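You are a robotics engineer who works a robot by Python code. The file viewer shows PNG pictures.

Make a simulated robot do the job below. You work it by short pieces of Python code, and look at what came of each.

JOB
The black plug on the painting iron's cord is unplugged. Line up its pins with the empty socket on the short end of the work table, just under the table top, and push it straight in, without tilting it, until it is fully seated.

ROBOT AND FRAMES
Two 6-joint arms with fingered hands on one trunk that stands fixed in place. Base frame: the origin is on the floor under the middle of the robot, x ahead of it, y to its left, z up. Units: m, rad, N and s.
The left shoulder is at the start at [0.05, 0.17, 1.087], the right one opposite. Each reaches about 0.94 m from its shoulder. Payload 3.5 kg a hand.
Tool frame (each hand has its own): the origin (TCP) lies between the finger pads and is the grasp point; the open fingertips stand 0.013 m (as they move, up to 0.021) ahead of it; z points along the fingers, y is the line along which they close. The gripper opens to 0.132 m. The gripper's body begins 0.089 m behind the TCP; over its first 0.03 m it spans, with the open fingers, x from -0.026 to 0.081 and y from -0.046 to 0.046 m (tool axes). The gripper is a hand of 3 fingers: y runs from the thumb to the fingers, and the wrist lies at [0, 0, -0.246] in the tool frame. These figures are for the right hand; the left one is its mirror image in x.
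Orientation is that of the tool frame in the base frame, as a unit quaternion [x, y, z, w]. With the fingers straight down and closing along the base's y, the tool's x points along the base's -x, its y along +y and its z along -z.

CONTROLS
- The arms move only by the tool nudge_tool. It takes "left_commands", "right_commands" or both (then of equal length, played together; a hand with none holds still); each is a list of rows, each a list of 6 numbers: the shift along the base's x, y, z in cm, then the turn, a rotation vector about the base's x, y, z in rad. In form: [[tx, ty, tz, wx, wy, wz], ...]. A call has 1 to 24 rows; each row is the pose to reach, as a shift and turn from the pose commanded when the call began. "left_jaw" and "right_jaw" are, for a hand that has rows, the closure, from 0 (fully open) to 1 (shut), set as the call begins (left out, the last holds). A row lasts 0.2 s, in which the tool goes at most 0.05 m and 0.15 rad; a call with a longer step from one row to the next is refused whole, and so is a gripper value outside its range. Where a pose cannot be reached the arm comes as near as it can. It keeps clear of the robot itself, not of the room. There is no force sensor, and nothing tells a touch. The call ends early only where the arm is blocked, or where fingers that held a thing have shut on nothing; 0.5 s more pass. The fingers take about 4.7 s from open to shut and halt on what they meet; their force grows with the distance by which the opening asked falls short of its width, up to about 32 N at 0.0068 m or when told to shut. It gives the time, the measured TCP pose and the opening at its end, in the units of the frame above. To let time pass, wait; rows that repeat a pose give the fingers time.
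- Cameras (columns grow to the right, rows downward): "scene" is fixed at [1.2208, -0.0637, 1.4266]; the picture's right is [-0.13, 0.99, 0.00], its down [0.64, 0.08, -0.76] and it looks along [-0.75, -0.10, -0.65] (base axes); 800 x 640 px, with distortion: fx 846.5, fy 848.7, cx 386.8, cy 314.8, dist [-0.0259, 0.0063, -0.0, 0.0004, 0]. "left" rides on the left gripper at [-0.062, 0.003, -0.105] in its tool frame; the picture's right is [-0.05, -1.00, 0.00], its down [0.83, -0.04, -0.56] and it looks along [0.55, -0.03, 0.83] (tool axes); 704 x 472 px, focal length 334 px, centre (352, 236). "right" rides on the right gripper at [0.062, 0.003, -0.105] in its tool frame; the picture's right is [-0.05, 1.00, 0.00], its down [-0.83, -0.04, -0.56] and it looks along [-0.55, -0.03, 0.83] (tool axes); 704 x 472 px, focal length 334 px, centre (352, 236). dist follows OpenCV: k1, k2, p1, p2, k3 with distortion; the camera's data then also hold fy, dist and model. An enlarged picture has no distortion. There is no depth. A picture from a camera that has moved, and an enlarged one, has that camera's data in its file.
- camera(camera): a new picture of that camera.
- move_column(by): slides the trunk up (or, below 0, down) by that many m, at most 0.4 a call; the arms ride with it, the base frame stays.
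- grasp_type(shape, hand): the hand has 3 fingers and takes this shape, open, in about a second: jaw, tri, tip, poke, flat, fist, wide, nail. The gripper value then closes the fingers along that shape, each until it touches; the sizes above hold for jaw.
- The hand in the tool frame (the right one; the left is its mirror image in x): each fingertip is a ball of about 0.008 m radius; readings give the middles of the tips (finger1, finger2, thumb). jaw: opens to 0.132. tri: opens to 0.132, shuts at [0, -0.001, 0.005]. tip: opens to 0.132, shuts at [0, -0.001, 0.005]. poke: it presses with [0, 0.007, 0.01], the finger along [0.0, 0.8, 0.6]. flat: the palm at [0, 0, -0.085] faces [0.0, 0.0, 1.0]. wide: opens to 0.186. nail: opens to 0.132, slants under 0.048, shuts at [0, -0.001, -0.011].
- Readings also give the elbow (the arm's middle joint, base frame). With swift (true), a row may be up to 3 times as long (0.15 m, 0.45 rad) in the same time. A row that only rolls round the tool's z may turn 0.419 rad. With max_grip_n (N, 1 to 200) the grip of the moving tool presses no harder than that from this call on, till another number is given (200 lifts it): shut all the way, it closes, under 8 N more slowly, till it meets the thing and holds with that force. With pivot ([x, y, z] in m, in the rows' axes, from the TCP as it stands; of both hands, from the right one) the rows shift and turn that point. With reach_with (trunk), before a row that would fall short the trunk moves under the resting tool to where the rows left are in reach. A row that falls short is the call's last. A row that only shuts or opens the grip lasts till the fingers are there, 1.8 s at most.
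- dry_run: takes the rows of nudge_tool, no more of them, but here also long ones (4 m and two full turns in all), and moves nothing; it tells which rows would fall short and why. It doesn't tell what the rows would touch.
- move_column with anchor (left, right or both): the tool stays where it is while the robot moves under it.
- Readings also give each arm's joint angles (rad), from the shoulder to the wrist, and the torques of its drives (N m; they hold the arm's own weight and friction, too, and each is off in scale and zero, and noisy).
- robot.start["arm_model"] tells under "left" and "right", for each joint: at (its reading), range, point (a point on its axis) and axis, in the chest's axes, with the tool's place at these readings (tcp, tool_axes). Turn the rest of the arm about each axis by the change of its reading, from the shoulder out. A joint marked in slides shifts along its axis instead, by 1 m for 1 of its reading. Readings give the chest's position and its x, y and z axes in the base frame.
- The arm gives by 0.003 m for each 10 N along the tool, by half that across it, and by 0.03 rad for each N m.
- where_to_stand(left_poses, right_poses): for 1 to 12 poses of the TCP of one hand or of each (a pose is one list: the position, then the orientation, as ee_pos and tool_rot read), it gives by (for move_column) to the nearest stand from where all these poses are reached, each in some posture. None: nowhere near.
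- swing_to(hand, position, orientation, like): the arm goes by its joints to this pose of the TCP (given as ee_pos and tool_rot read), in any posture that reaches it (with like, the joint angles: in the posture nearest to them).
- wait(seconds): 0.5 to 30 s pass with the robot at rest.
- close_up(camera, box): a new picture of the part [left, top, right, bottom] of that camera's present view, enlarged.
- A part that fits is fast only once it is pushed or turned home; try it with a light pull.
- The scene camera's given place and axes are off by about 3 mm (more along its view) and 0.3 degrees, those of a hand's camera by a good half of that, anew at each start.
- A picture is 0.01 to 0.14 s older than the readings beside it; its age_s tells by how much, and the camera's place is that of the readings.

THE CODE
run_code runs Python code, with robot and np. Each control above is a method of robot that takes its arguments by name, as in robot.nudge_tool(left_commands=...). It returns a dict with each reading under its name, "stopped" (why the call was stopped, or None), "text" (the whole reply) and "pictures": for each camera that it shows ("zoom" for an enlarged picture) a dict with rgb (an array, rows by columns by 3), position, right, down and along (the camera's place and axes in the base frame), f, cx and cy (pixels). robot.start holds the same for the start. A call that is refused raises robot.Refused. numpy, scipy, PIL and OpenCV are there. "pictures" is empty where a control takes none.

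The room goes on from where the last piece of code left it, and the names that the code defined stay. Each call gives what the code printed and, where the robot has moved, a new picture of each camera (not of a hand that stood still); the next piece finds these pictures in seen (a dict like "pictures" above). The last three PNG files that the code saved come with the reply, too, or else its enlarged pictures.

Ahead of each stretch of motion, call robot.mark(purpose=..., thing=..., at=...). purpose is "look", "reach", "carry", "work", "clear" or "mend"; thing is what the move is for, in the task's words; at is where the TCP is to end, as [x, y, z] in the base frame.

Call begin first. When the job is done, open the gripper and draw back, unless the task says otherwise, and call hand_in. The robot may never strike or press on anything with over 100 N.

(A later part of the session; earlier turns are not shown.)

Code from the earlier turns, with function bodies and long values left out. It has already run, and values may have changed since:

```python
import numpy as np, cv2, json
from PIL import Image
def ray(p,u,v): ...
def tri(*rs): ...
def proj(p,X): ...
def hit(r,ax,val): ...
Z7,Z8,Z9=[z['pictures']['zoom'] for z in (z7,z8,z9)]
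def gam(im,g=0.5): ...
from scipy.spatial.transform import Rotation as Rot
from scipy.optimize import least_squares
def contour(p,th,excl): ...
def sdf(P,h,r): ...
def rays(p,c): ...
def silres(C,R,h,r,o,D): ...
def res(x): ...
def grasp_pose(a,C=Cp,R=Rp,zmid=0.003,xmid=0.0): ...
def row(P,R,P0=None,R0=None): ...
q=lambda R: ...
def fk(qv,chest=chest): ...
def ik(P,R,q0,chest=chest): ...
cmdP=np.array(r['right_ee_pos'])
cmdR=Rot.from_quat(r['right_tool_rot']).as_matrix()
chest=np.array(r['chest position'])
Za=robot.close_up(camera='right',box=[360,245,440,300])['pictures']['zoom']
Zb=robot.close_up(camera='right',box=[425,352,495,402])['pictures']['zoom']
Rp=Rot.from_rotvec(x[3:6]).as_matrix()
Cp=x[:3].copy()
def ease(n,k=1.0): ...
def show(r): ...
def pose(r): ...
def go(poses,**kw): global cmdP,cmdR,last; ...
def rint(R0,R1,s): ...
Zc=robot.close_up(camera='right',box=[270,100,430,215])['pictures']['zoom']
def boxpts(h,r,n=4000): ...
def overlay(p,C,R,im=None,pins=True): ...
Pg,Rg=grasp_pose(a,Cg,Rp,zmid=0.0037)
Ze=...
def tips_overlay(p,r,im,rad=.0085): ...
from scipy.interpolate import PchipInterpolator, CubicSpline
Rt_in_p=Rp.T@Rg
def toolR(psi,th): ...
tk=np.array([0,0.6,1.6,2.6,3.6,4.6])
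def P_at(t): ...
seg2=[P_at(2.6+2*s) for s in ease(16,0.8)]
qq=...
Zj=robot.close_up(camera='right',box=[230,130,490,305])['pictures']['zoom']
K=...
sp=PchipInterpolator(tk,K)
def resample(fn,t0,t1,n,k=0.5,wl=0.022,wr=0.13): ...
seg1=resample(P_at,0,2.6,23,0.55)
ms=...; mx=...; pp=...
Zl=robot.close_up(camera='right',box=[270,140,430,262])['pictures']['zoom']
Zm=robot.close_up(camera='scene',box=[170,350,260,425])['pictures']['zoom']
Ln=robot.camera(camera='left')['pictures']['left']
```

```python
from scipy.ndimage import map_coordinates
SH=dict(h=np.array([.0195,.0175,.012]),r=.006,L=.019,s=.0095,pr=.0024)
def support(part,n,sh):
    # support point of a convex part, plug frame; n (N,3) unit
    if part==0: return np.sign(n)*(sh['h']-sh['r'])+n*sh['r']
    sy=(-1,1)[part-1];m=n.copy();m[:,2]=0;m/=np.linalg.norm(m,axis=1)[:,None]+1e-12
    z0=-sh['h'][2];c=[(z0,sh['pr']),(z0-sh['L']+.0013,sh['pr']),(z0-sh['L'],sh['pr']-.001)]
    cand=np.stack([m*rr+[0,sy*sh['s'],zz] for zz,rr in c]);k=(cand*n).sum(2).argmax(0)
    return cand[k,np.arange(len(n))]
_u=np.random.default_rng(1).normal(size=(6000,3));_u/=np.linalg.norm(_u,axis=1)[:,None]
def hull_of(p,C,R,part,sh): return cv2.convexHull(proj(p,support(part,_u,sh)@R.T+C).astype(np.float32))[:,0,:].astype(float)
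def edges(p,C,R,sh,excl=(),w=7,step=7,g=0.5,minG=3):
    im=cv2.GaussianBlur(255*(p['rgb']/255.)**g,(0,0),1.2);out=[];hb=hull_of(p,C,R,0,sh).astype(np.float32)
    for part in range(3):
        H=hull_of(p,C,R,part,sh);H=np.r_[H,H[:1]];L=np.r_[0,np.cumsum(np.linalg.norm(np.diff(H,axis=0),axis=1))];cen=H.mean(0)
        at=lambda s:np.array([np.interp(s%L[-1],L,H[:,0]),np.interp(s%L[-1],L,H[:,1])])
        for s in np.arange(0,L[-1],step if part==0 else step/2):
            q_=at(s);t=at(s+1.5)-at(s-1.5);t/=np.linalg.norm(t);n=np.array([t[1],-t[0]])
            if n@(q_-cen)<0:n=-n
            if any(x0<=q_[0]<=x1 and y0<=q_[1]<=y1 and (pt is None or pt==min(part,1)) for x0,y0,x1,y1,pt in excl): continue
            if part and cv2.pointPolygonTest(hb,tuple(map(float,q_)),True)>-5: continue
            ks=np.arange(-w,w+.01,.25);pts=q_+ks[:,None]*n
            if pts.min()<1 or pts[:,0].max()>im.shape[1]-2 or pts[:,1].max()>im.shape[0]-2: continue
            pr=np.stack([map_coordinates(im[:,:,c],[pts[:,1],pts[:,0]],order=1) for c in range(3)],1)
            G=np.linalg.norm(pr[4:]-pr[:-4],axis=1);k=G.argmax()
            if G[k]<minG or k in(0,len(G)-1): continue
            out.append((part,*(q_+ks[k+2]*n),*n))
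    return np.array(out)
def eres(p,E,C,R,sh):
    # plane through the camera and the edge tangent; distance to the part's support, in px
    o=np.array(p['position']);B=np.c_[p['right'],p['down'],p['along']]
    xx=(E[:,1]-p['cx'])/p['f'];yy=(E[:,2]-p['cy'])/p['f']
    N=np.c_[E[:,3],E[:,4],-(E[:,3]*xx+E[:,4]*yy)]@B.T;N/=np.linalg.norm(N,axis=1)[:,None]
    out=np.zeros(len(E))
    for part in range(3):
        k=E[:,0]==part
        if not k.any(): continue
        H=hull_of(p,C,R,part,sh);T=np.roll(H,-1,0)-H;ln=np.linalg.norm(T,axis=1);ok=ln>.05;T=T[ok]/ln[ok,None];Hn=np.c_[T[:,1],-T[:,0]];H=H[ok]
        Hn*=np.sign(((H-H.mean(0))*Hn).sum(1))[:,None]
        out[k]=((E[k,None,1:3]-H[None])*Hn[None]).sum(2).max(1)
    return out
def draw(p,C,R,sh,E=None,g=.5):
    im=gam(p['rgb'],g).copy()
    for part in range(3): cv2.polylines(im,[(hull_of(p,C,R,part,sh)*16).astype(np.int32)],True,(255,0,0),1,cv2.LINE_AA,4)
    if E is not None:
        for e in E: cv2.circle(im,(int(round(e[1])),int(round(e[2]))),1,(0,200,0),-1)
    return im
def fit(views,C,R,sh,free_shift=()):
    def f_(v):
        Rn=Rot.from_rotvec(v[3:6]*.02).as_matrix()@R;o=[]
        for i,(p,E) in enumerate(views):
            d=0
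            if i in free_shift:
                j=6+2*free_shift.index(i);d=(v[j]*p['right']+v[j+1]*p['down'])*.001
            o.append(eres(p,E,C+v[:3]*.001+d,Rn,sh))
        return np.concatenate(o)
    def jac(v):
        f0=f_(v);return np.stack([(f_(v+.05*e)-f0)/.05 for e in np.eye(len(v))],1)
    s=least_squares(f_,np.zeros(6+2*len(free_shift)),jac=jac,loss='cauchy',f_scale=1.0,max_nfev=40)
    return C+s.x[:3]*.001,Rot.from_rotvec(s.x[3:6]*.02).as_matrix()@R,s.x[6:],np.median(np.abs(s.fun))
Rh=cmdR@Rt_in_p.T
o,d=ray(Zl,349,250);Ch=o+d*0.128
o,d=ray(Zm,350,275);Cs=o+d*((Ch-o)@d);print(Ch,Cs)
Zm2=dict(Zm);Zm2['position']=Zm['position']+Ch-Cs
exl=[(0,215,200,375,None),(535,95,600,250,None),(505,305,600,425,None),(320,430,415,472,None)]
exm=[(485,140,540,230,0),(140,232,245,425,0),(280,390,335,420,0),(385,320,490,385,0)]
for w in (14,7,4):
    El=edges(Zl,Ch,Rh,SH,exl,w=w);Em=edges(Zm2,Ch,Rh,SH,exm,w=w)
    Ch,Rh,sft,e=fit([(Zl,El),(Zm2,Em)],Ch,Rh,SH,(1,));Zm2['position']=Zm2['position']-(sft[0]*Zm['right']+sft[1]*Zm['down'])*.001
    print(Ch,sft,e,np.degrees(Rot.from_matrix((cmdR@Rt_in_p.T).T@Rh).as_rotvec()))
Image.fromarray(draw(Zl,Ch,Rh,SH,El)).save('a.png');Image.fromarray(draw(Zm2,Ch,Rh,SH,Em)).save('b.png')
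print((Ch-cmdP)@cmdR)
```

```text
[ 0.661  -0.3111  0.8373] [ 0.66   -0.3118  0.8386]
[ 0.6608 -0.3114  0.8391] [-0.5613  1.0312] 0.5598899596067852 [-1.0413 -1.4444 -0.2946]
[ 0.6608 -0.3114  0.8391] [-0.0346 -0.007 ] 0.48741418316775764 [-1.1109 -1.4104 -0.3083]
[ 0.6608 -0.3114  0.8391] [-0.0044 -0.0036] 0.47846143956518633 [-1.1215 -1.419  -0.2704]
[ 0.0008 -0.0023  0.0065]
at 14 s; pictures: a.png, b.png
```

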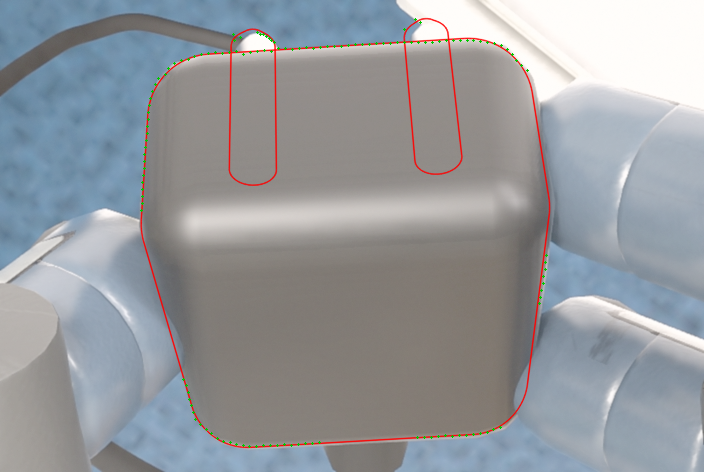

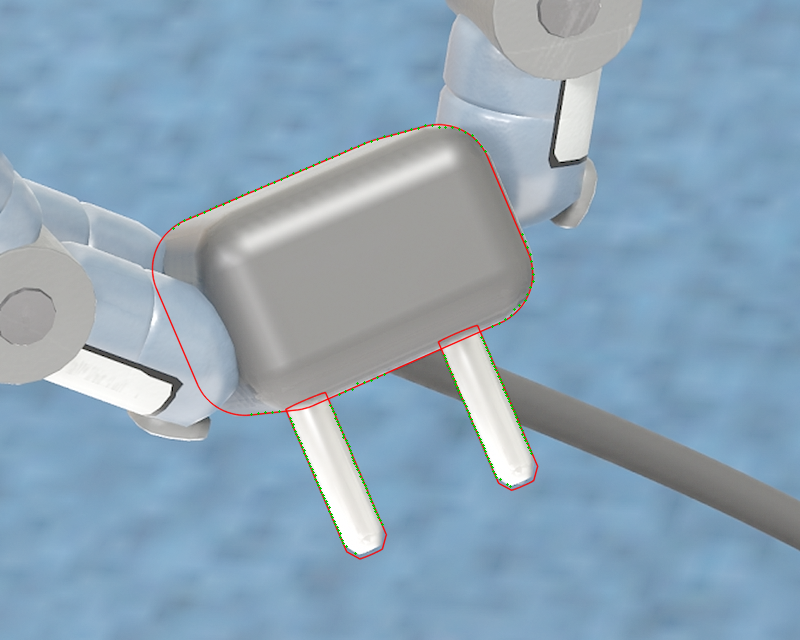

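```python
import time;t_=time.time()
SH.update(L=.0187,pr=.0023)
Zc2=dict(Zc);Zc2['position']=Zc['position']+0.165/Zc['f']*(8*Zc['right']+10*Zc['down'])
Ze2=dict(Ze);Ze2['position']=Ze['position']+0.128/Ze['f']*(8*Ze['right']+18*Ze['down'])-0.002*Ze['along']
VT=[(Z9,[(200,370,335,470,None)]),(Z7,[(180,345,280,400,None)]),(Zb,[(180,335,270,400,None)]),(Zc2,[(325,390,405,420,None)]),(Ze2,[(298,300,365,330,None)])]
VT=[(p,edges(p,Cp,Rp,SH,ex,w=6)) for p,ex in VT]
VH=[(Zl,edges(Zl,Ch,Rh,SH,exl,w=5)),(Zm2,edges(Zm2,Ch,Rh,SH,exm,w=5))]
def unpack(v):
    sh=dict(SH);sh['h']=SH['h']+v[:3]*.001;sh['r']=SH['r']+v[3]*.001;sh['L']=SH['L']+v[4]*.001;sh['pr']=SH['pr']+v[5]*.001;sh['s']=SH['s']+v[6]*.001
    return sh,Rot.from_rotvec(v[7:10]*.02).as_matrix()@Rp,Rot.from_rotvec(v[10:13]*.02).as_matrix()@Rh
def fj(v):
    sh,R1,R2=unpack(v);o=[]
    for i,(p,E) in enumerate(VT+VH):
        C,R=(Cp,R1) if i<5 else (Ch,R2);d=v[13+3*i:16+3*i]
        o.append(eres(p,E,C+d*.001,R,sh));o.append(d/3)
    return np.concatenate(o)
def jj(v):
    f0=fj(v);return np.stack([(fj(v+.03*e)-f0)/.03 for e in np.eye(len(v))],1)
s=least_squares(fj,np.zeros(34),jac=jj,loss='soft_l1',f_scale=.7,max_nfev=12)
SH2,R1,R2=unpack(s.x);print(SH2,s.x[7:13]*.02*57.3,s.x[13:].reshape(-1,3),np.median(np.abs(s.fun)),time.time()-t_)
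print(R1);print(np.degrees(Rot.from_matrix((cmdR@Rt_in_p.T).T@R2).as_rotvec()))
```

```text
{'h': array([0.0197, 0.0177, 0.0119]), 'r': np.float64(0.006069663584316937), 'L': np.float64(0.018483176466378187), 's': np.float64(0.00943394193369781), 'pr': np.float64(0.0023430117787044498)} [-0.3999 -0.1095  0.2097  0.1456  0.233  -0.2745] [[-0.2446 -0.1022 -0.3036]
 [-0.314  -0.1066  0.7505]
 [-0.6757 -0.6591 -0.479 ]
 [ 1.6736 -0.8636 -2.5053]
 [-0.1203  0.1076  0.1337]
 [ 0.021  -0.1045 -0.193 ]
 [ 1.7682  0.7684  1.8762]] 0.3663707451063518 9.59731674194336
[[ 0.8765  0.4592  0.1443]
 [-0.4532  0.8883 -0.074 ]
 [-0.1622 -0.0005  0.9868]]
[-1.1233 -1.5002 -0.6501]
at 14 s; pictures: none, as the robot has not moved
```

```python
SH=dict(h=np.array([.0197,.0177,.012]),r=.006,L=.0186,s=.0095,pr=.00235)
Ch,Rh,sft,e=fit(VH,Ch,Rh,SH,(1,));print(Ch,e)
def camB(p):
    u,_,vt=np.linalg.svd(np.c_[p['right'],p['down'],p['along']]);return u@vt
BT=camB(dict(right=[-0.0507,0.9987,-0.0006],down=[-0.8298,-0.0425,-0.5564],along=[-0.5558,-0.0277,0.8309]));cT=np.array([0.062,0.003,-0.105])
Cc=(Ch-Zl['position'])@camB(Zl);Rc=camB(Zl).T@Rh
Ct=cT+BT@Cc;Rt=BT@Rc;print(Ct,Rt)
Rgoal=np.array([[0,0,-1],[0,-1,0],[-1,0,0.]])
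def tool_for(C,R=Rgoal):
    Rtool=R@Rt.T;return C-Rtool@Ct,Rtool
Pe,Re=tool_for(np.array([0.632,-0.339,0.659]));print(Pe,Re)
Pn,Rn=P_at(4.6)
def P2_at(t):
    P,R=P_at(t);w=(t-2.6)/2
    return P+w*(Pe-Pn),R@Rot.from_rotvec(w*Rot.from_matrix(Rn.T@Re).as_rotvec()).as_matrix()
seg2=resample(P2_at,2.6,4.6,17,0.9)
d=robot.dry_run(right_commands=[row(*p) for p in seg2]);print(d['text'])
if d['text'].startswith('every'):
    robot.mark(purpose='carry',thing="black plug to the empty socket",at=[float(v) for v in Pe])
    r=go(seg2)
```

```text
[ 0.6607 -0.3115  0.8383] 0.37925528200816405
[ 0.001  -0.0009  0.0065] [[-0.9149 -0.0002 -0.4037]
 [-0.0097  0.9997  0.0214]
 [ 0.4035  0.0235 -0.9147]]
[ 0.6257 -0.3398  0.6607] [[ 0.4037 -0.0214  0.9147]
 [ 0.0002 -0.9997 -0.0235]
 [ 0.9149  0.0097 -0.4035]]
every row is in reach
right fingertips at the last pose, as now bent (base frame): [[0.635, -0.362, 0.669], [0.625, -0.362, 0.647], [0.63, -0.315, 0.658]]
stopped None t 17.8
right_ee_pos [0.6249, -0.3394, 0.6605]
right_tool_rot [0.839, -0.008, 0.544, 0.01]
right_opening 0.0305
right_fingertips [[0.0121, 0.0241, 0.0046], [-0.0122, 0.0221, 0.0052], [-0.0002, -0.0237, 0.0031]]
right_joint angles [0.436, 1.047, 0.0, 0.026, 1.749, -0.379, -0.375]
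right_joint torques [1.66, 8.11, 0.01, -9.27, 0.59, -0.33, 0.06]
chest position [-0.0007, -0.0005, 0.9846]
err [-0.7887  0.3792 -0.2421] [ 0.0017  0.0048 -0.0029]
at 18 s; pictures: scene, right
```

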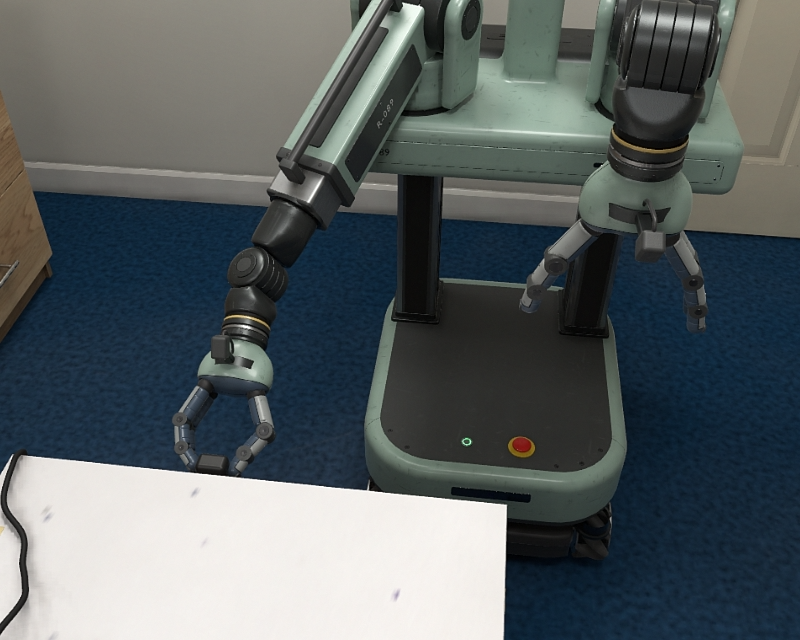

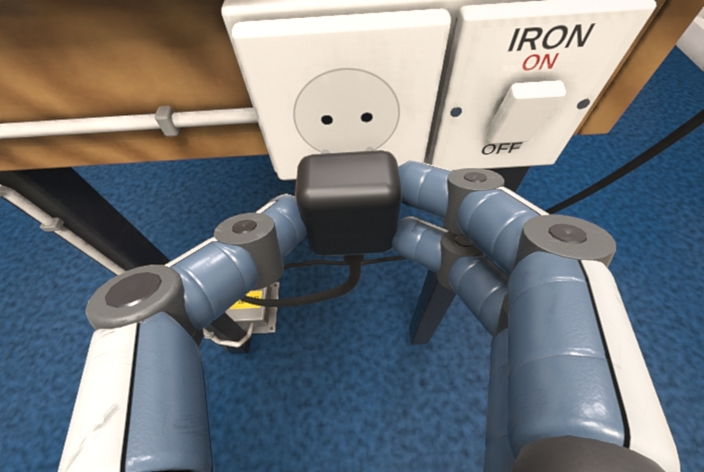

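```python
P4=dict(seen);r4=last
Zn=robot.close_up(camera='right',box=[270,140,430,262])['pictures']['zoom']
Zo=robot.close_up(camera='right',box=[275,62,420,165])['pictures']['zoom']
Zp=robot.close_up(camera='right',box=[210,0,470,190])['pictures']['zoom']
def plug_from(p): B=camB(p);return p['position']+B@Cc,B@Rc
C4,R4=plug_from(Zn);print(C4,R4,Zn['position'],cmdP+cmdR@cT)
Image.fromarray(draw(Zn,C4,R4,SH,g=.7)).save('a.png');Image.fromarray(Zo['rgb']).save('b.png');Image.fromarray(Zp['rgb']).save('c.png')
```

```text
[ 0.6291 -0.3382  0.6575] [[-0.0047 -0.0011 -1.    ]
 [ 0.0037 -1.      0.001 ]
 [-1.     -0.0037  0.0047]] [ 0.5522 -0.3398  0.7587] [ 0.5546 -0.3403  0.7599]
at 18 s; pictures: a.png, b.png, c.png
```

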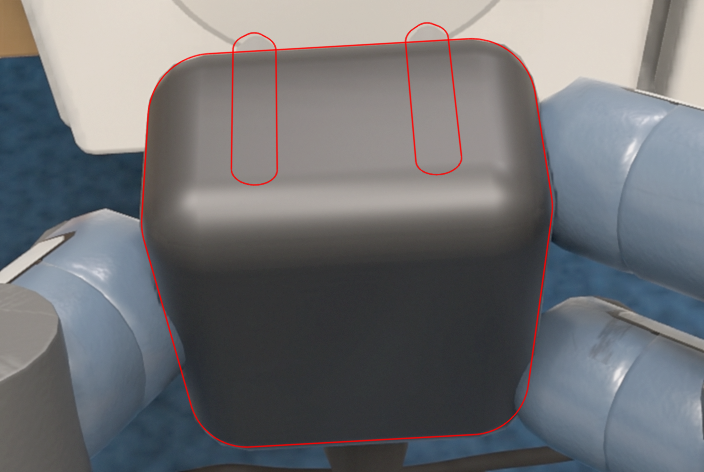

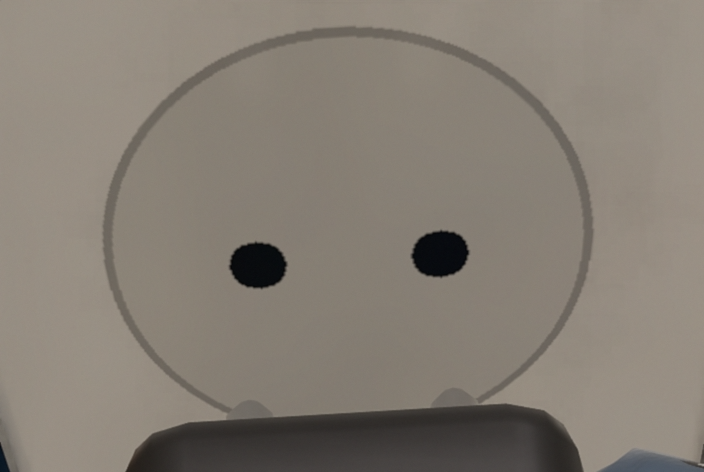

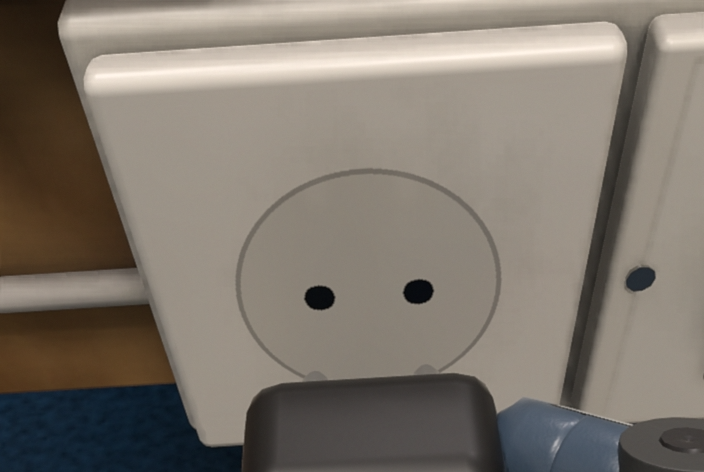

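```python
def hole_c(p,u,v,w=45):
    g=p['rgb'].mean(2)[v-w:v+w,u-w:u+w];bg=np.median(np.r_[g[0],g[:,0],g[:,-1]]);fg=np.percentile(g,3)
    m=np.clip(((bg-g)/(bg-fg)-.3)/.4,0,1);yy,xx=np.mgrid[v-w:v+w,u-w:u+w]
    return (m*xx).sum()/m.sum(),(m*yy).sum()/m.sum()
def holes(p,ha,hb,sp=0.019):
    ra,rb=ray(p,*ha),ray(p,*hb);A,B=hit(ra,0,0.69),hit(rb,0,0.69);k=sp/np.linalg.norm(A-B)
    return ra[0]+(A-ra[0])*k,ra[0]+(B-ra[0])*k
ha,hb=hole_c(Zo,258,265),hole_c(Zo,440,254);print(ha,hb)
HA,HB=holes(Zo,ha,hb);print(HA,HB,(HA+HB)/2,'rel plug',((HA+HB)/2-C4)*1000)
En=edges(Zn,C4,R4,SH,exl,w=5,minG=1.5);C4b,R4b,_,e=fit([(Zn,En)],C4,R4,SH);print(C4b-C4,np.degrees(Rot.from_matrix(R4b@R4.T).as_rotvec()),e,np.bincount(En[:,0].astype(int)))
for C_,R_ in((C4,R4),(C4b,R4b)): print('tips',[C_+R_@[0,sy*.0095,-.0306] for sy in(-1,1)])
for p,a_,b_ in ((Z8,(376,199),(270,203)),(Za,(395,196),(286,201))):
    a_,b_=hole_c(p,*a_,30),hole_c(p,*b_,30);print(holes(p,a_,b_))
# plate edges: straight-line fits -> plate axes
def line_fit(p,a_,b_,w=5):
    im=cv2.GaussianBlur(p['rgb'].astype(float),(0,0),1.0);a_,b_=np.array(a_,float),np.array(b_,float);t=(b_-a_)/np.linalg.norm(b_-a_);n=np.array([t[1],-t[0]]);ks=np.arange(-w,w+.01,.25);D=[]
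    for s_ in np.linspace(0,1,60):
        q_=a_+s_*(b_-a_);pts=q_+ks[:,None]*n
        pr=np.stack([map_coordinates(im[:,:,c],[pts[:,1],pts[:,0]],order=3) for c in range(3)],1);G=np.linalg.norm(pr[4:]-pr[:-4],axis=1)
        D.append(ray(p,*(q_+ks[G.argmax()+2]*n))[1])
    return np.linalg.svd(np.array(D))[2][-1]
F=P4['right']
hl=[line_fit(F,(5,171),(260,156),3),line_fit(F,(432,170),(550,164),2),line_fit(Zp,(110,55),(600,22),4)]
vl=[line_fit(Zp,(625,70),(564,385),3),line_fit(Zp,(63,45),(130,250),3),line_fit(F,(652,14),(560,152),2)]
print('horiz',np.linalg.svd(np.array(hl))[2][-1],[np.degrees(n[1]) for n in hl]);print('vert',np.linalg.svd(np.array(vl))[2][-1],[np.degrees(n[2]) for n in vl])
```

```text
(np.float64(257.63556039871787), np.float64(264.9187184594576)) (np.float64(439.7888013648993), np.float64(253.4850065258015))
[ 0.6846 -0.3294  0.6535] [ 0.6846 -0.3484  0.6535] [ 0.6846 -0.3389  0.6535] rel plug [55.5047 -0.6699 -4.0025]
[ 0.0001  0.     -0.0002] [-0.7107  0.5945 -0.4999] 0.4125235844588027 [125  10  13]
tips [array([ 0.6597, -0.3287,  0.6574]), array([ 0.6597, -0.3477,  0.6573])]
tips [array([ 0.6599, -0.329 ,  0.6567]), array([ 0.6597, -0.348 ,  0.6569])]
(array([ 0.6914, -0.3296,  0.6582]), array([ 0.6914, -0.3486,  0.6582]))
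(array([ 0.6911, -0.3304,  0.6581]), array([ 0.6911, -0.3494,  0.6581]))
horiz [-0.0275 -0.9995  0.0151] [np.float64(0.08196085826098237), np.float64(1.0059636597139294), np.float64(0.04420569093253333)]
vert [0.0028 0.0007 1.    ] [np.float64(0.0822766568014908), np.float64(-0.013842236756878528), np.float64(-0.13133905693734022)]
at 18 s; pictures: none, as the robot has not moved
```

```python
C3b,R3b,_,e=fit([VH[0]],Ch,Rh,SH);print('same fit on the earlier picture',np.degrees(R4@Rot.from_matrix(Rh.T@R3b).as_rotvec()),R4@Rh.T@(C3b-Ch))
P0_=cmdP.copy();D=np.array([0.0185,-0.0005,-0.0037])
poses=[(P0_+D*np.array([s,min(1,1.6*s),min(1,1.6*s)]),cmdR) for s in ease(5)]
robot.mark(purpose='carry',thing="black plug's pins to the socket's holes",at=[float(v) for v in poses[-1][0]])
r=go(poses);r5=r
Zq=robot.close_up(camera='right',box=[270,140,430,262])['pictures']['zoom']
Zr=robot.close_up(camera='right',box=[296,105,400,175])['pictures']['zoom']
C5,R5=plug_from(Zq);print(C5,R5,Zq['position'],cmdP+cmdR@cT)
Image.fromarray(draw(Zq,C5,R5,SH,g=.7)).save('a.png');Image.fromarray(Zr['rgb']).save('b.png')
```

```text
same fit on the earlier picture [-0.2304  0.1319 -0.3395] [ 0. -0. -0.]
stopped None t 19.1
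right_ee_pos [0.6438, -0.3387, 0.656]
right_tool_rot [0.839, -0.007, 0.543, 0.009]
right_opening 0.0305
right_fingertips [[0.0121, 0.0241, 0.0046], [-0.0122, 0.0221, 0.0052], [-0.0002, -0.0237, 0.0031]]
right_joint angles [0.415, 1.058, 0.0, 0.044, 1.737, -0.358, -0.353]
right_joint torques [1.34, 8.47, 0.03, -9.3, 0.58, -0.32, 0.03]
chest position [-0.0007, -0.0005, 0.9846]
err [-0.3887  1.5792 -1.0421] [ 0.0023  0.0064 -0.0002]
[ 0.649  -0.3384  0.6545] [[-0.0045 -0.0008 -1.    ]
 [ 0.0036 -1.      0.0007]
 [-1.     -0.0036  0.0045]] [ 0.5721 -0.34    0.7557] [ 0.5731 -0.3408  0.7562]
at 19 s; pictures: scene, right, a.png, b.png
```

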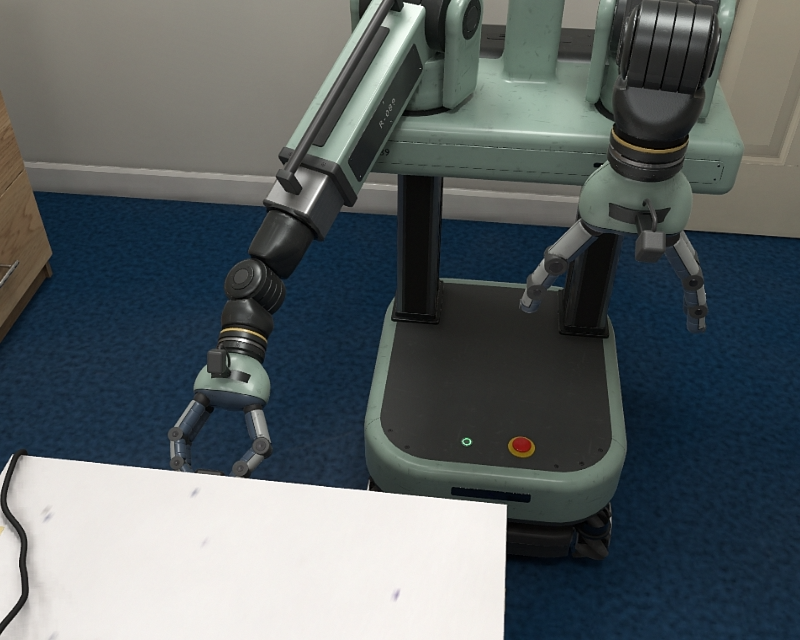

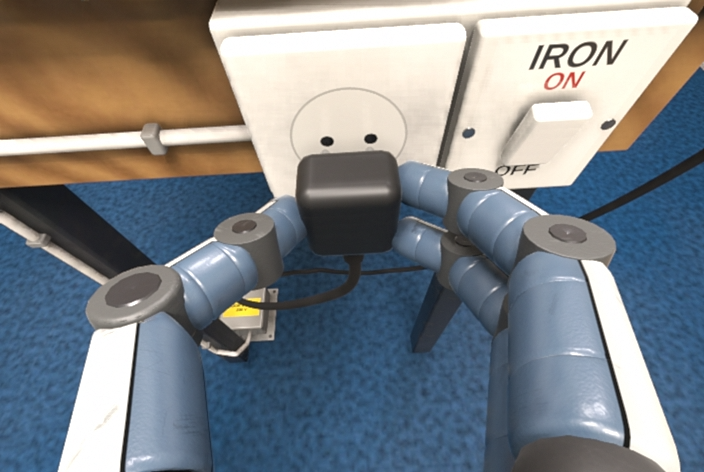

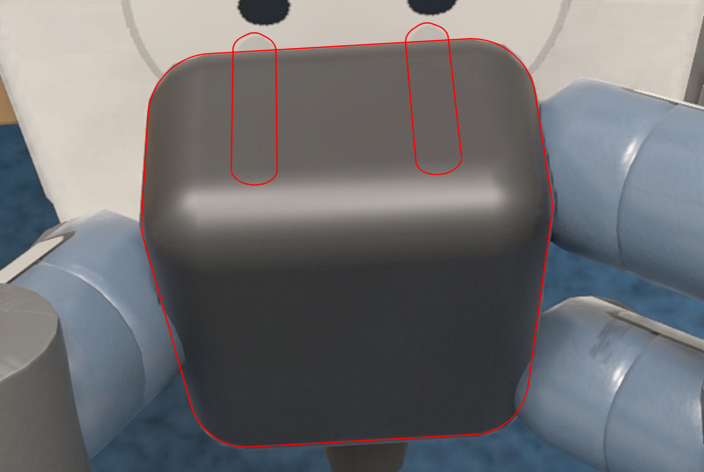

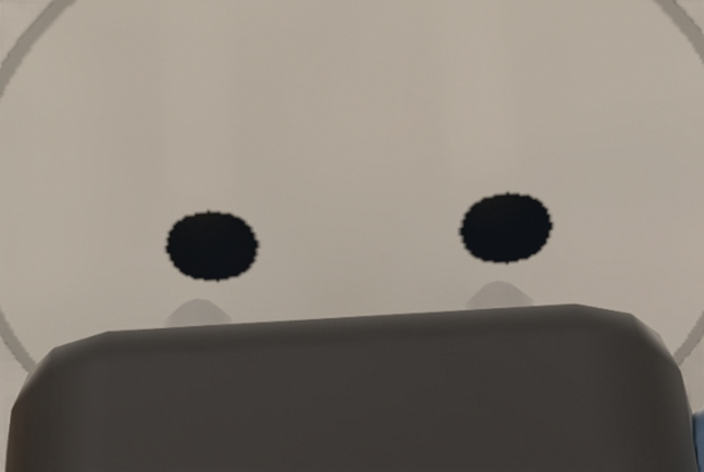

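```python
ha,hb=hole_c(Zr,212,245,52),hole_c(Zr,506,227,52);print(ha,hb)
HA,HB=holes(Zr,ha,hb);H5=(HA+HB)/2;print(HA,HB,'rel plug',(H5-C5)*1000)
Eq=edges(Zq,C5,R5,SH,exl,w=5,minG=1.5);C5b,R5b,_,e=fit([(Zq,Eq)],C5,R5,SH);print(C5b-C5,np.degrees(Rot.from_matrix(R5b@R5.T).as_rotvec()),e)
for C_,R_ in((C5,R5),(C5b,R5b)): print('hole - tip',[(H-(C_+R_@[0,sy*.0095,-.0306]))*1000 for sy,H in((-1,HA),(1,HB))])
# centroids of the visible tip caps: their spacing gives their depth
g=cv2.GaussianBlur(Zr['rgb'][:,:,0].astype(float),(0,0),1)
cs=[]
for u,v in((198,299),(499,281)):
    sub=g[v-8:v+17,u-45:u+45];bg=np.median(sub[:4]);fg=np.median(sub[-8:,38:52]);m=np.clip(((bg-sub)/(bg-fg)-.3)/.4,0,1);yy,xx=np.mgrid[v-8:v+17,u-45:u+45]
    cs.append(((m*xx).sum()/m.sum(),v+16.5-m[:,41:49].sum(0).mean()));print(bg,fg,cs[-1])
TA,TB=holes(Zr,*cs);print(TA,TB,(H5-(TA+TB)/2)*1000)
im=np.clip((Zr['rgb'].astype(float)-130)*5,0,255).astype(np.uint8)
for part in range(3): cv2.polylines(im,[(hull_of(Zr,C5b,R5b,part,SH)*16).astype(np.int32)],True,(255,0,0),1,cv2.LINE_AA,4)
Image.fromarray(im).save('a.png')
```

```text
(np.float64(211.63824105015047), np.float64(245.80196190771596)) (np.float64(505.54912362381236), np.float64(227.80658893521962))
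[ 0.6849 -0.33    0.6547] [ 0.6849 -0.349   0.6547] rel plug [35.8795 -1.1401  0.244 ]
[ 0.      0.     -0.0001] [-0.556   0.6245 -0.3482] 0.403626626394912
hole - tip [array([ 5.2727, -1.1176,  0.3466]), array([ 5.287 , -1.1177,  0.4172])]
hole - tip [array([ 5.2186, -0.9447,  0.9197]), array([ 5.3481, -0.9455,  0.8052])]
171.72465444063403 149.22678686190739 (np.float64(198.54382799267316), np.float64(298.556196867368))
170.5833818298408 150.0238459822323 (np.float64(498.9991020170189), np.float64(280.80754416904244))
[ 0.6797 -0.3292  0.6552] [ 0.6797 -0.3482  0.6552] [ 5.2434 -0.8011 -0.4438]
at 19 s; pictures: a.png
```

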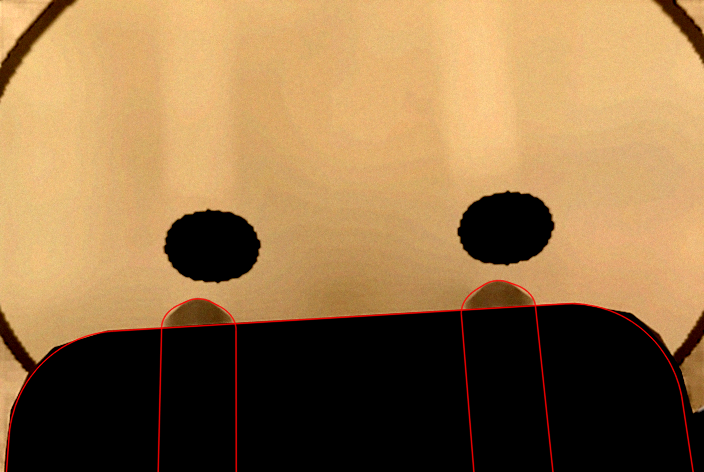

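```python
def ring_pts(p,Hc,rad,w=14,angs=np.radians(np.arange(-95,96,3))):
    g=cv2.GaussianBlur(p['rgb'].mean(2),(0,0),1.0);out=[];c0=proj(p,Hc)[0]
    for an in angs:
        f_=lambda t:proj(p,Hc+rad*np.array([0,np.sin(t),np.cos(t)]))[0]
        q_=f_(an);t=f_(an+.01)-f_(an-.01);n=np.array([t[1],-t[0]])/np.linalg.norm(t);ks=np.arange(-w,w+.01,.25);pts=q_+ks[:,None]*n
        if pts.min()<0 or pts[:,0].max()>703 or pts[:,1].max()>471: continue
        pr=map_coordinates(g,[pts[:,1],pts[:,0]],order=1);bg=np.linspace(pr[:6].mean(),pr[-6:].mean(),len(pr));d=bg-pr
        if d.max()<6 or abs(bg[0]-bg[-1])>25: continue
        m=np.clip(d-.4*d.max(),0,None);out.append(q_+n*(m*ks).sum()/m.sum())
    return np.array(out)
def ring_fit(p,pts,xp):
    Q=np.array([hit(ray(p,*u),0,xp) for u in pts])[:,1:]
    s=least_squares(lambda v:(np.linalg.norm(Q-v[:2],axis=1)-v[2])*1000,np.r_[Q.mean(0)-[0,.012],.025],loss='cauchy',f_scale=.1,x_scale=.001)
    return np.r_[xp,s.x[:2]],s.x[2],np.median(np.abs(s.fun))
Zs=robot.close_up(camera='right',box=[265,75,435,190])['pictures']['zoom']
pts=ring_pts(Zs,H5+[0,0,0.002],0.025,w=25);RC,RR,e=ring_fit(Zs,pts,H5[0]);pts=ring_pts(Zs,RC,RR);RC,RR,e=ring_fit(Zs,pts,H5[0]);print(len(pts),RC-H5,RR,e)
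ROFF=RC-H5;rel=H5-C5;relP=cmdP.copy()
def measure(guess):
    za=robot.close_up(camera='right',box=[260,85,440,205])['pictures']['zoom']
    zb=robot.close_up(camera='right',box=[265,135,435,265])['pictures']['zoom']
    C,R=plug_from(zb);c=C+guess+ROFF
    for w in(30,14,14):
        pts=ring_pts(za,c,RR,w=w);c,rr,e=ring_fit(za,pts,c[0]);c=za['position']+(c-za['position'])*RR/rr
    ex=[tuple(np.r_[proj(zb,np.sum(ray(dict(Zl,position=zb['position'],right=zb['right'],down=zb['down'],along=zb['along']),x0,y0),0))[0],proj(zb,np.sum(ray(dict(Zl,position=zb['position'],right=zb['right'],down=zb['down'],along=zb['along']),x1,y1),0))[0]])+(None,) for x0,y0,x1,y1,_ in exl]+[(0,0,704,472,1)]
    Cb,Rb=C,R
    for w in(14,5): E=edges(zb,Cb,Rb,SH,ex,w=w);Cb,Rb,_,e2=fit([(zb,E)],Cb,Rb,SH)
    H=c-ROFF;print('ring',len(pts),round(e,3),'socket - nominal plug centre',(H-C)*1000,'| slip',(Cb-C)*1000,np.degrees(Rot.from_matrix(Rb@R.T).as_rotvec()),'| tilt',np.degrees(Rot.from_matrix(Rb@Rgoal.T).as_rotvec()),'| face gap mm',(H-Cb)[0]*1000-12)
    Image.fromarray(za['rgb']).save('a.png');Image.fromarray(draw(zb,Cb,Rb,SH,g=.7)).save('b.png')
    return H-C,za,zb
m=measure(rel)
if abs(m[0]-rel).max()<.0005:
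    tip=cmdP+cmdR@(Ct+Rt@[0,0,-.0306]);dR=Rot.from_rotvec([0.002,-0.010,0]).as_matrix()
    Pn=tip+np.array([0.0035,-0.0009,0.0008])+dR@(cmdP-tip);Rn=dR@cmdR
    r=go([(Pn-[.002,0,0],Rn),(Pn,Rn)])
    m=measure(rel-[0.0035,-0.0009,0.0005])
```

```text
64 [ 0.  0. -0.] 0.024852193618213003 0.01594291822819456
ring 64 0.016 socket - nominal plug centre [35.9382 -1.1287  0.2088] | slip [-0.4028 -0.0357  0.3521] [-0.5164 -0.4711 -0.3805] | tilt [-0.3076 -0.2138 -0.4233] | face gap mm 24.34097650750423
stopped None t 19.8
right_ee_pos [0.6468, -0.3396, 0.657]
right_tool_rot [0.836, -0.008, 0.549, 0.009]
right_opening 0.0305
right_fingertips [[0.0121, 0.0241, 0.0046], [-0.0122, 0.0221, 0.0052], [-0.0002, -0.0237, 0.0031]]
right_joint angles [0.417, 1.054, 0.0, 0.047, 1.78, -0.365, -0.393]
right_joint torques [1.75, 8.51, 0.01, -9.01, 0.58, -0.48, 0.06]
chest position [-0.0007, -0.0005, 0.9846]
err [-0.8731  1.5823 -0.4714] [ 0.0013  0.0031 -0.0017]
ring 64 0.018 socket - nominal plug centre [33.1627  0.1161  0.1639] | slip [-0.3999  0.0213  0.3626] [-0.162  -0.5472 -0.1777] | tilt [ 0.0247 -0.9319 -0.25  ] | face gap mm 21.562602209826764
at 20 s; pictures: scene, a.png, b.png
```

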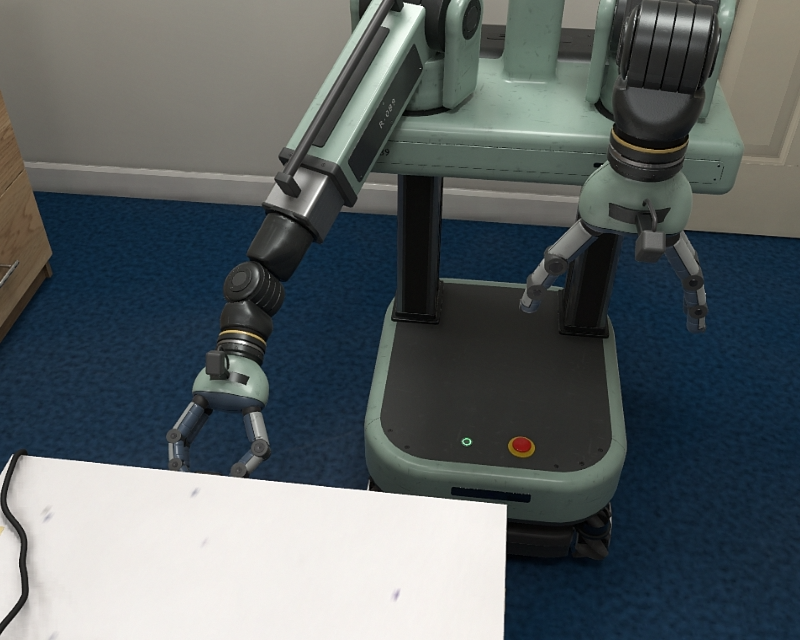

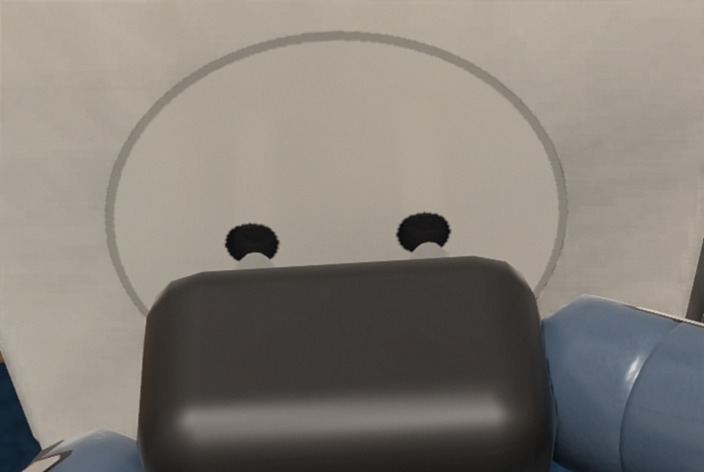

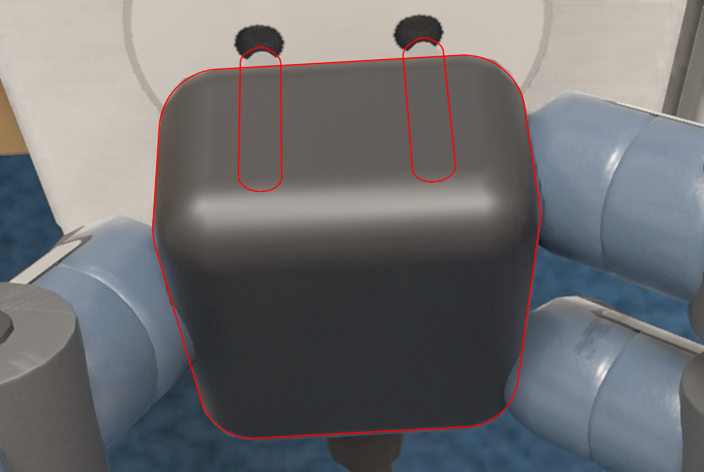

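```python
Pin0=cmdP.copy()
robot.mark(purpose='work',thing="push the black plug into the socket",at=[float(v) for v in Pin0+[0.022,0,0]])
D=np.array([0.010,0.0002,0.0003])
r=go([(Pin0+D*np.array([s,1,1]),cmdR) for s in ease(5,0.4)])
m=measure(m[0]-[0.009,0,0])
```

```text
stopped None t 20.9
right_ee_pos [0.655, -0.3402, 0.6574]
right_tool_rot [0.836, -0.007, 0.549, 0.009]
right_opening 0.0305
right_fingertips [[0.0121, 0.0241, 0.0046], [-0.0122, 0.0221, 0.0052], [-0.0002, -0.0237, 0.0031]]
right_joint angles [0.41, 1.063, 0.0, 0.052, 1.759, -0.358, -0.368]
right_joint torques [1.24, 10.58, -0.03, -6.74, 0.76, -0.26, 0.18]
chest position [-0.0008, -0.0005, 0.9846]
err [-2.6731  0.7823 -0.3714] [ 0.0002  0.0031 -0.0001]
ring 62 0.019 socket - nominal plug centre [25.0765  0.1365 -0.4149] | slip [-0.574  -0.0145  0.3435] [-0.5167  0.0024 -0.2233] | tilt [-0.3274 -0.5324 -0.2848] | face gap mm 13.65047511578733
at 21 s; pictures: scene, right, a.png, b.png
```

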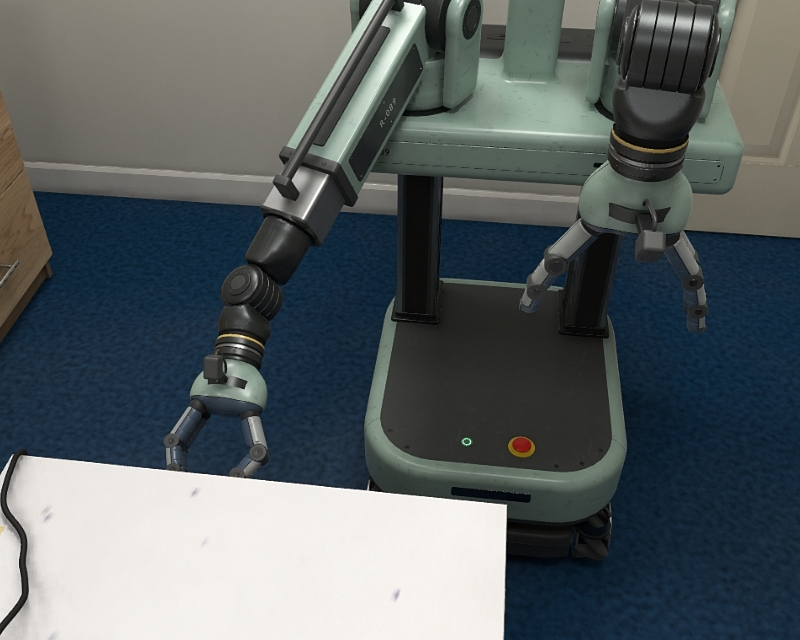

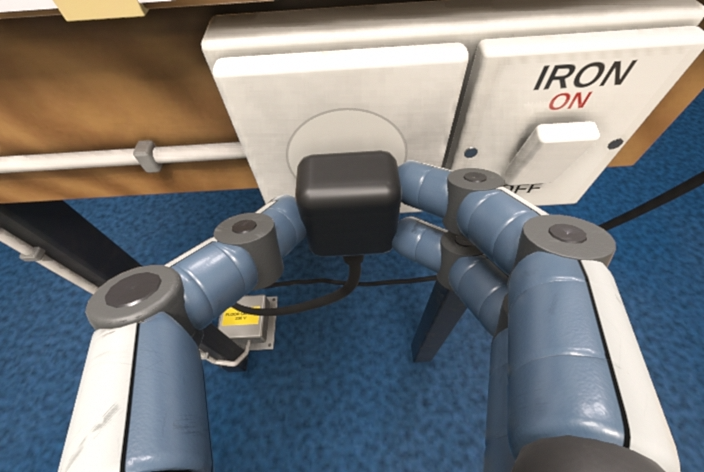

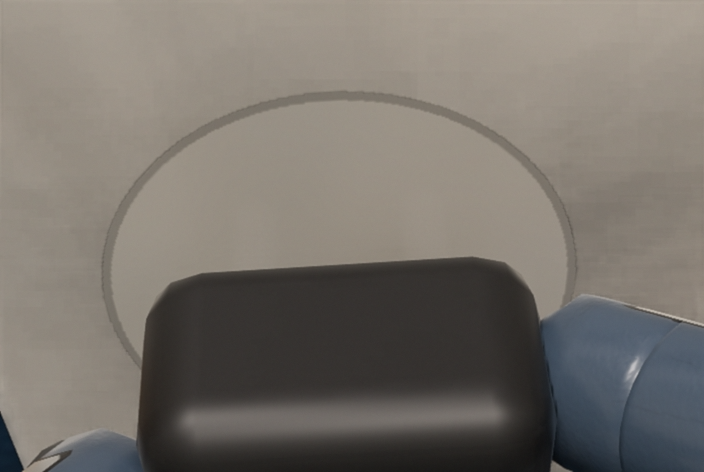

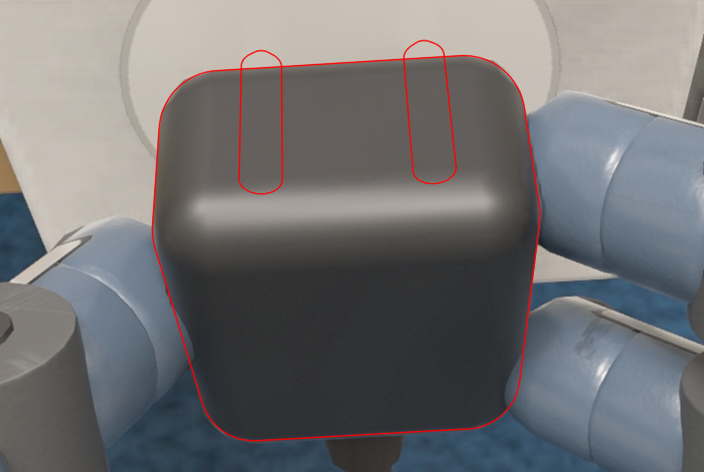

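```python
P0_=cmdP.copy();D=np.array([0.0175,0.0,-0.0013])
r=go([(P0_+D*s,cmdR) for s in ease(9,0.4)])
m=measure(np.array([0.0135,0,0]))
```

```text
stopped None t 22.9
right_ee_pos [0.6649, -0.3406, 0.6567]
right_tool_rot [0.836, -0.008, 0.548, 0.009]
right_opening 0.032
right_fingertips [[0.0121, 0.0241, 0.0046], [-0.0122, 0.0221, 0.0052], [-0.0005, -0.0224, 0.0033]]
right_joint angles [0.396, 1.073, 0.0, 0.063, 1.738, -0.342, -0.34]
right_joint torques [-1.04, 15.23, 0.03, 5.35, 1.33, -0.89, 0.19]
chest position [-0.0015, -0.0008, 0.9841]
err [-10.2731   0.3823   0.2286] [ 0.0013  0.0048 -0.0018]
ring 43 0.03 socket - nominal plug centre [13.641   0.1093  0.5045] | slip [-1.7646 -0.0018  0.601 ] [-0.1293 -0.6479  0.1798] | tilt [ 0.0511 -0.9966 -0.001 ] | face gap mm 3.405626868815304
at 23 s; pictures: scene, right, a.png, b.png
```

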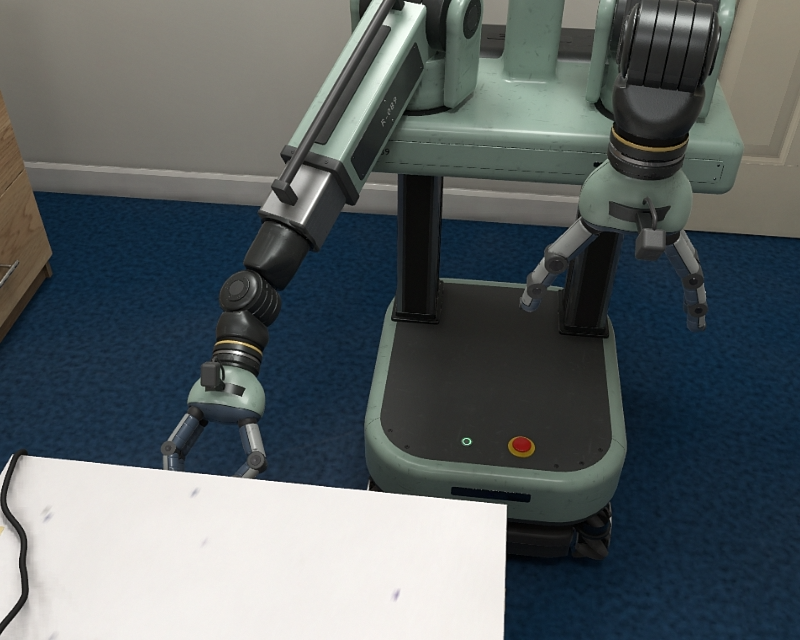

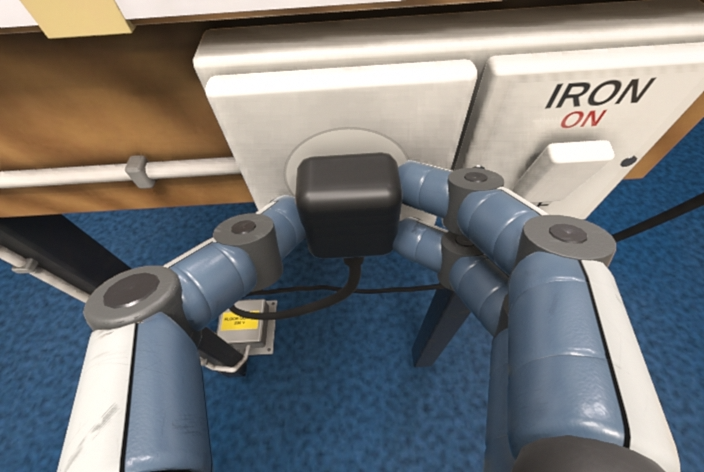

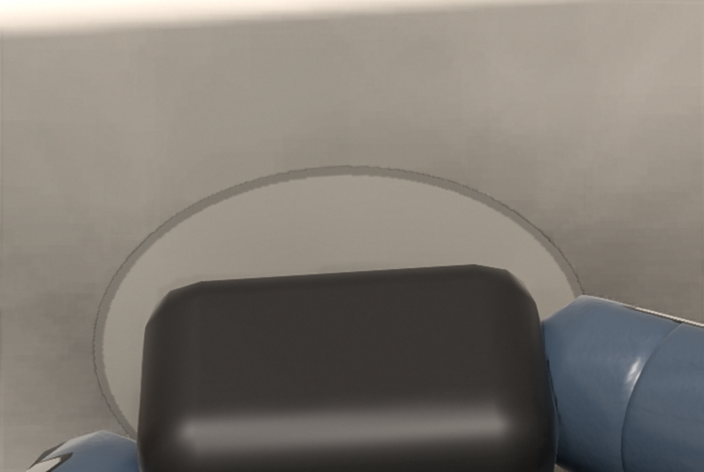

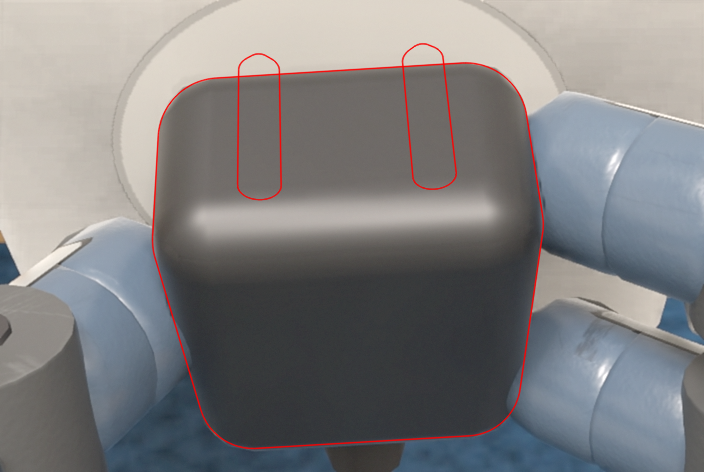

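```python
P0_=cmdP.copy();D=np.array([0.007,0.0,-0.0002])
r=go([(P0_+D*s,cmdR) for s in ease(3,0.3)])
m=measure(np.array([0.011,0,0]))
```

```text
stopped None t 23.8
right_ee_pos [0.6701, -0.3404, 0.6562]
right_tool_rot [0.836, -0.009, 0.548, 0.01]
right_opening 0.0327
right_fingertips [[0.0121, 0.0241, 0.0046], [-0.0122, 0.0221, 0.0052], [0.0006, -0.0238, 0.0032]]
right_joint angles [0.391, 1.077, 0.0, 0.066, 1.731, -0.333, -0.33]
right_joint torques [-1.53, 16.87, -0.01, 9.42, 1.48, -1.13, 0.13]
chest position [-0.0018, -0.0008, 0.9841]
err [-12.0731   0.5823  -0.0714] [ 0.0007  0.0048 -0.0045]
ring 38 0.025 socket - nominal plug centre [8.7858 0.2349 1.0634] | slip [-2.053   0.1744  0.6128] [-0.1797 -0.7616  0.1924] | tilt [-0.023  -1.1723 -0.0586] | face gap mm -1.1611363725649753
at 24 s; pictures: scene, right, a.png, b.png
```

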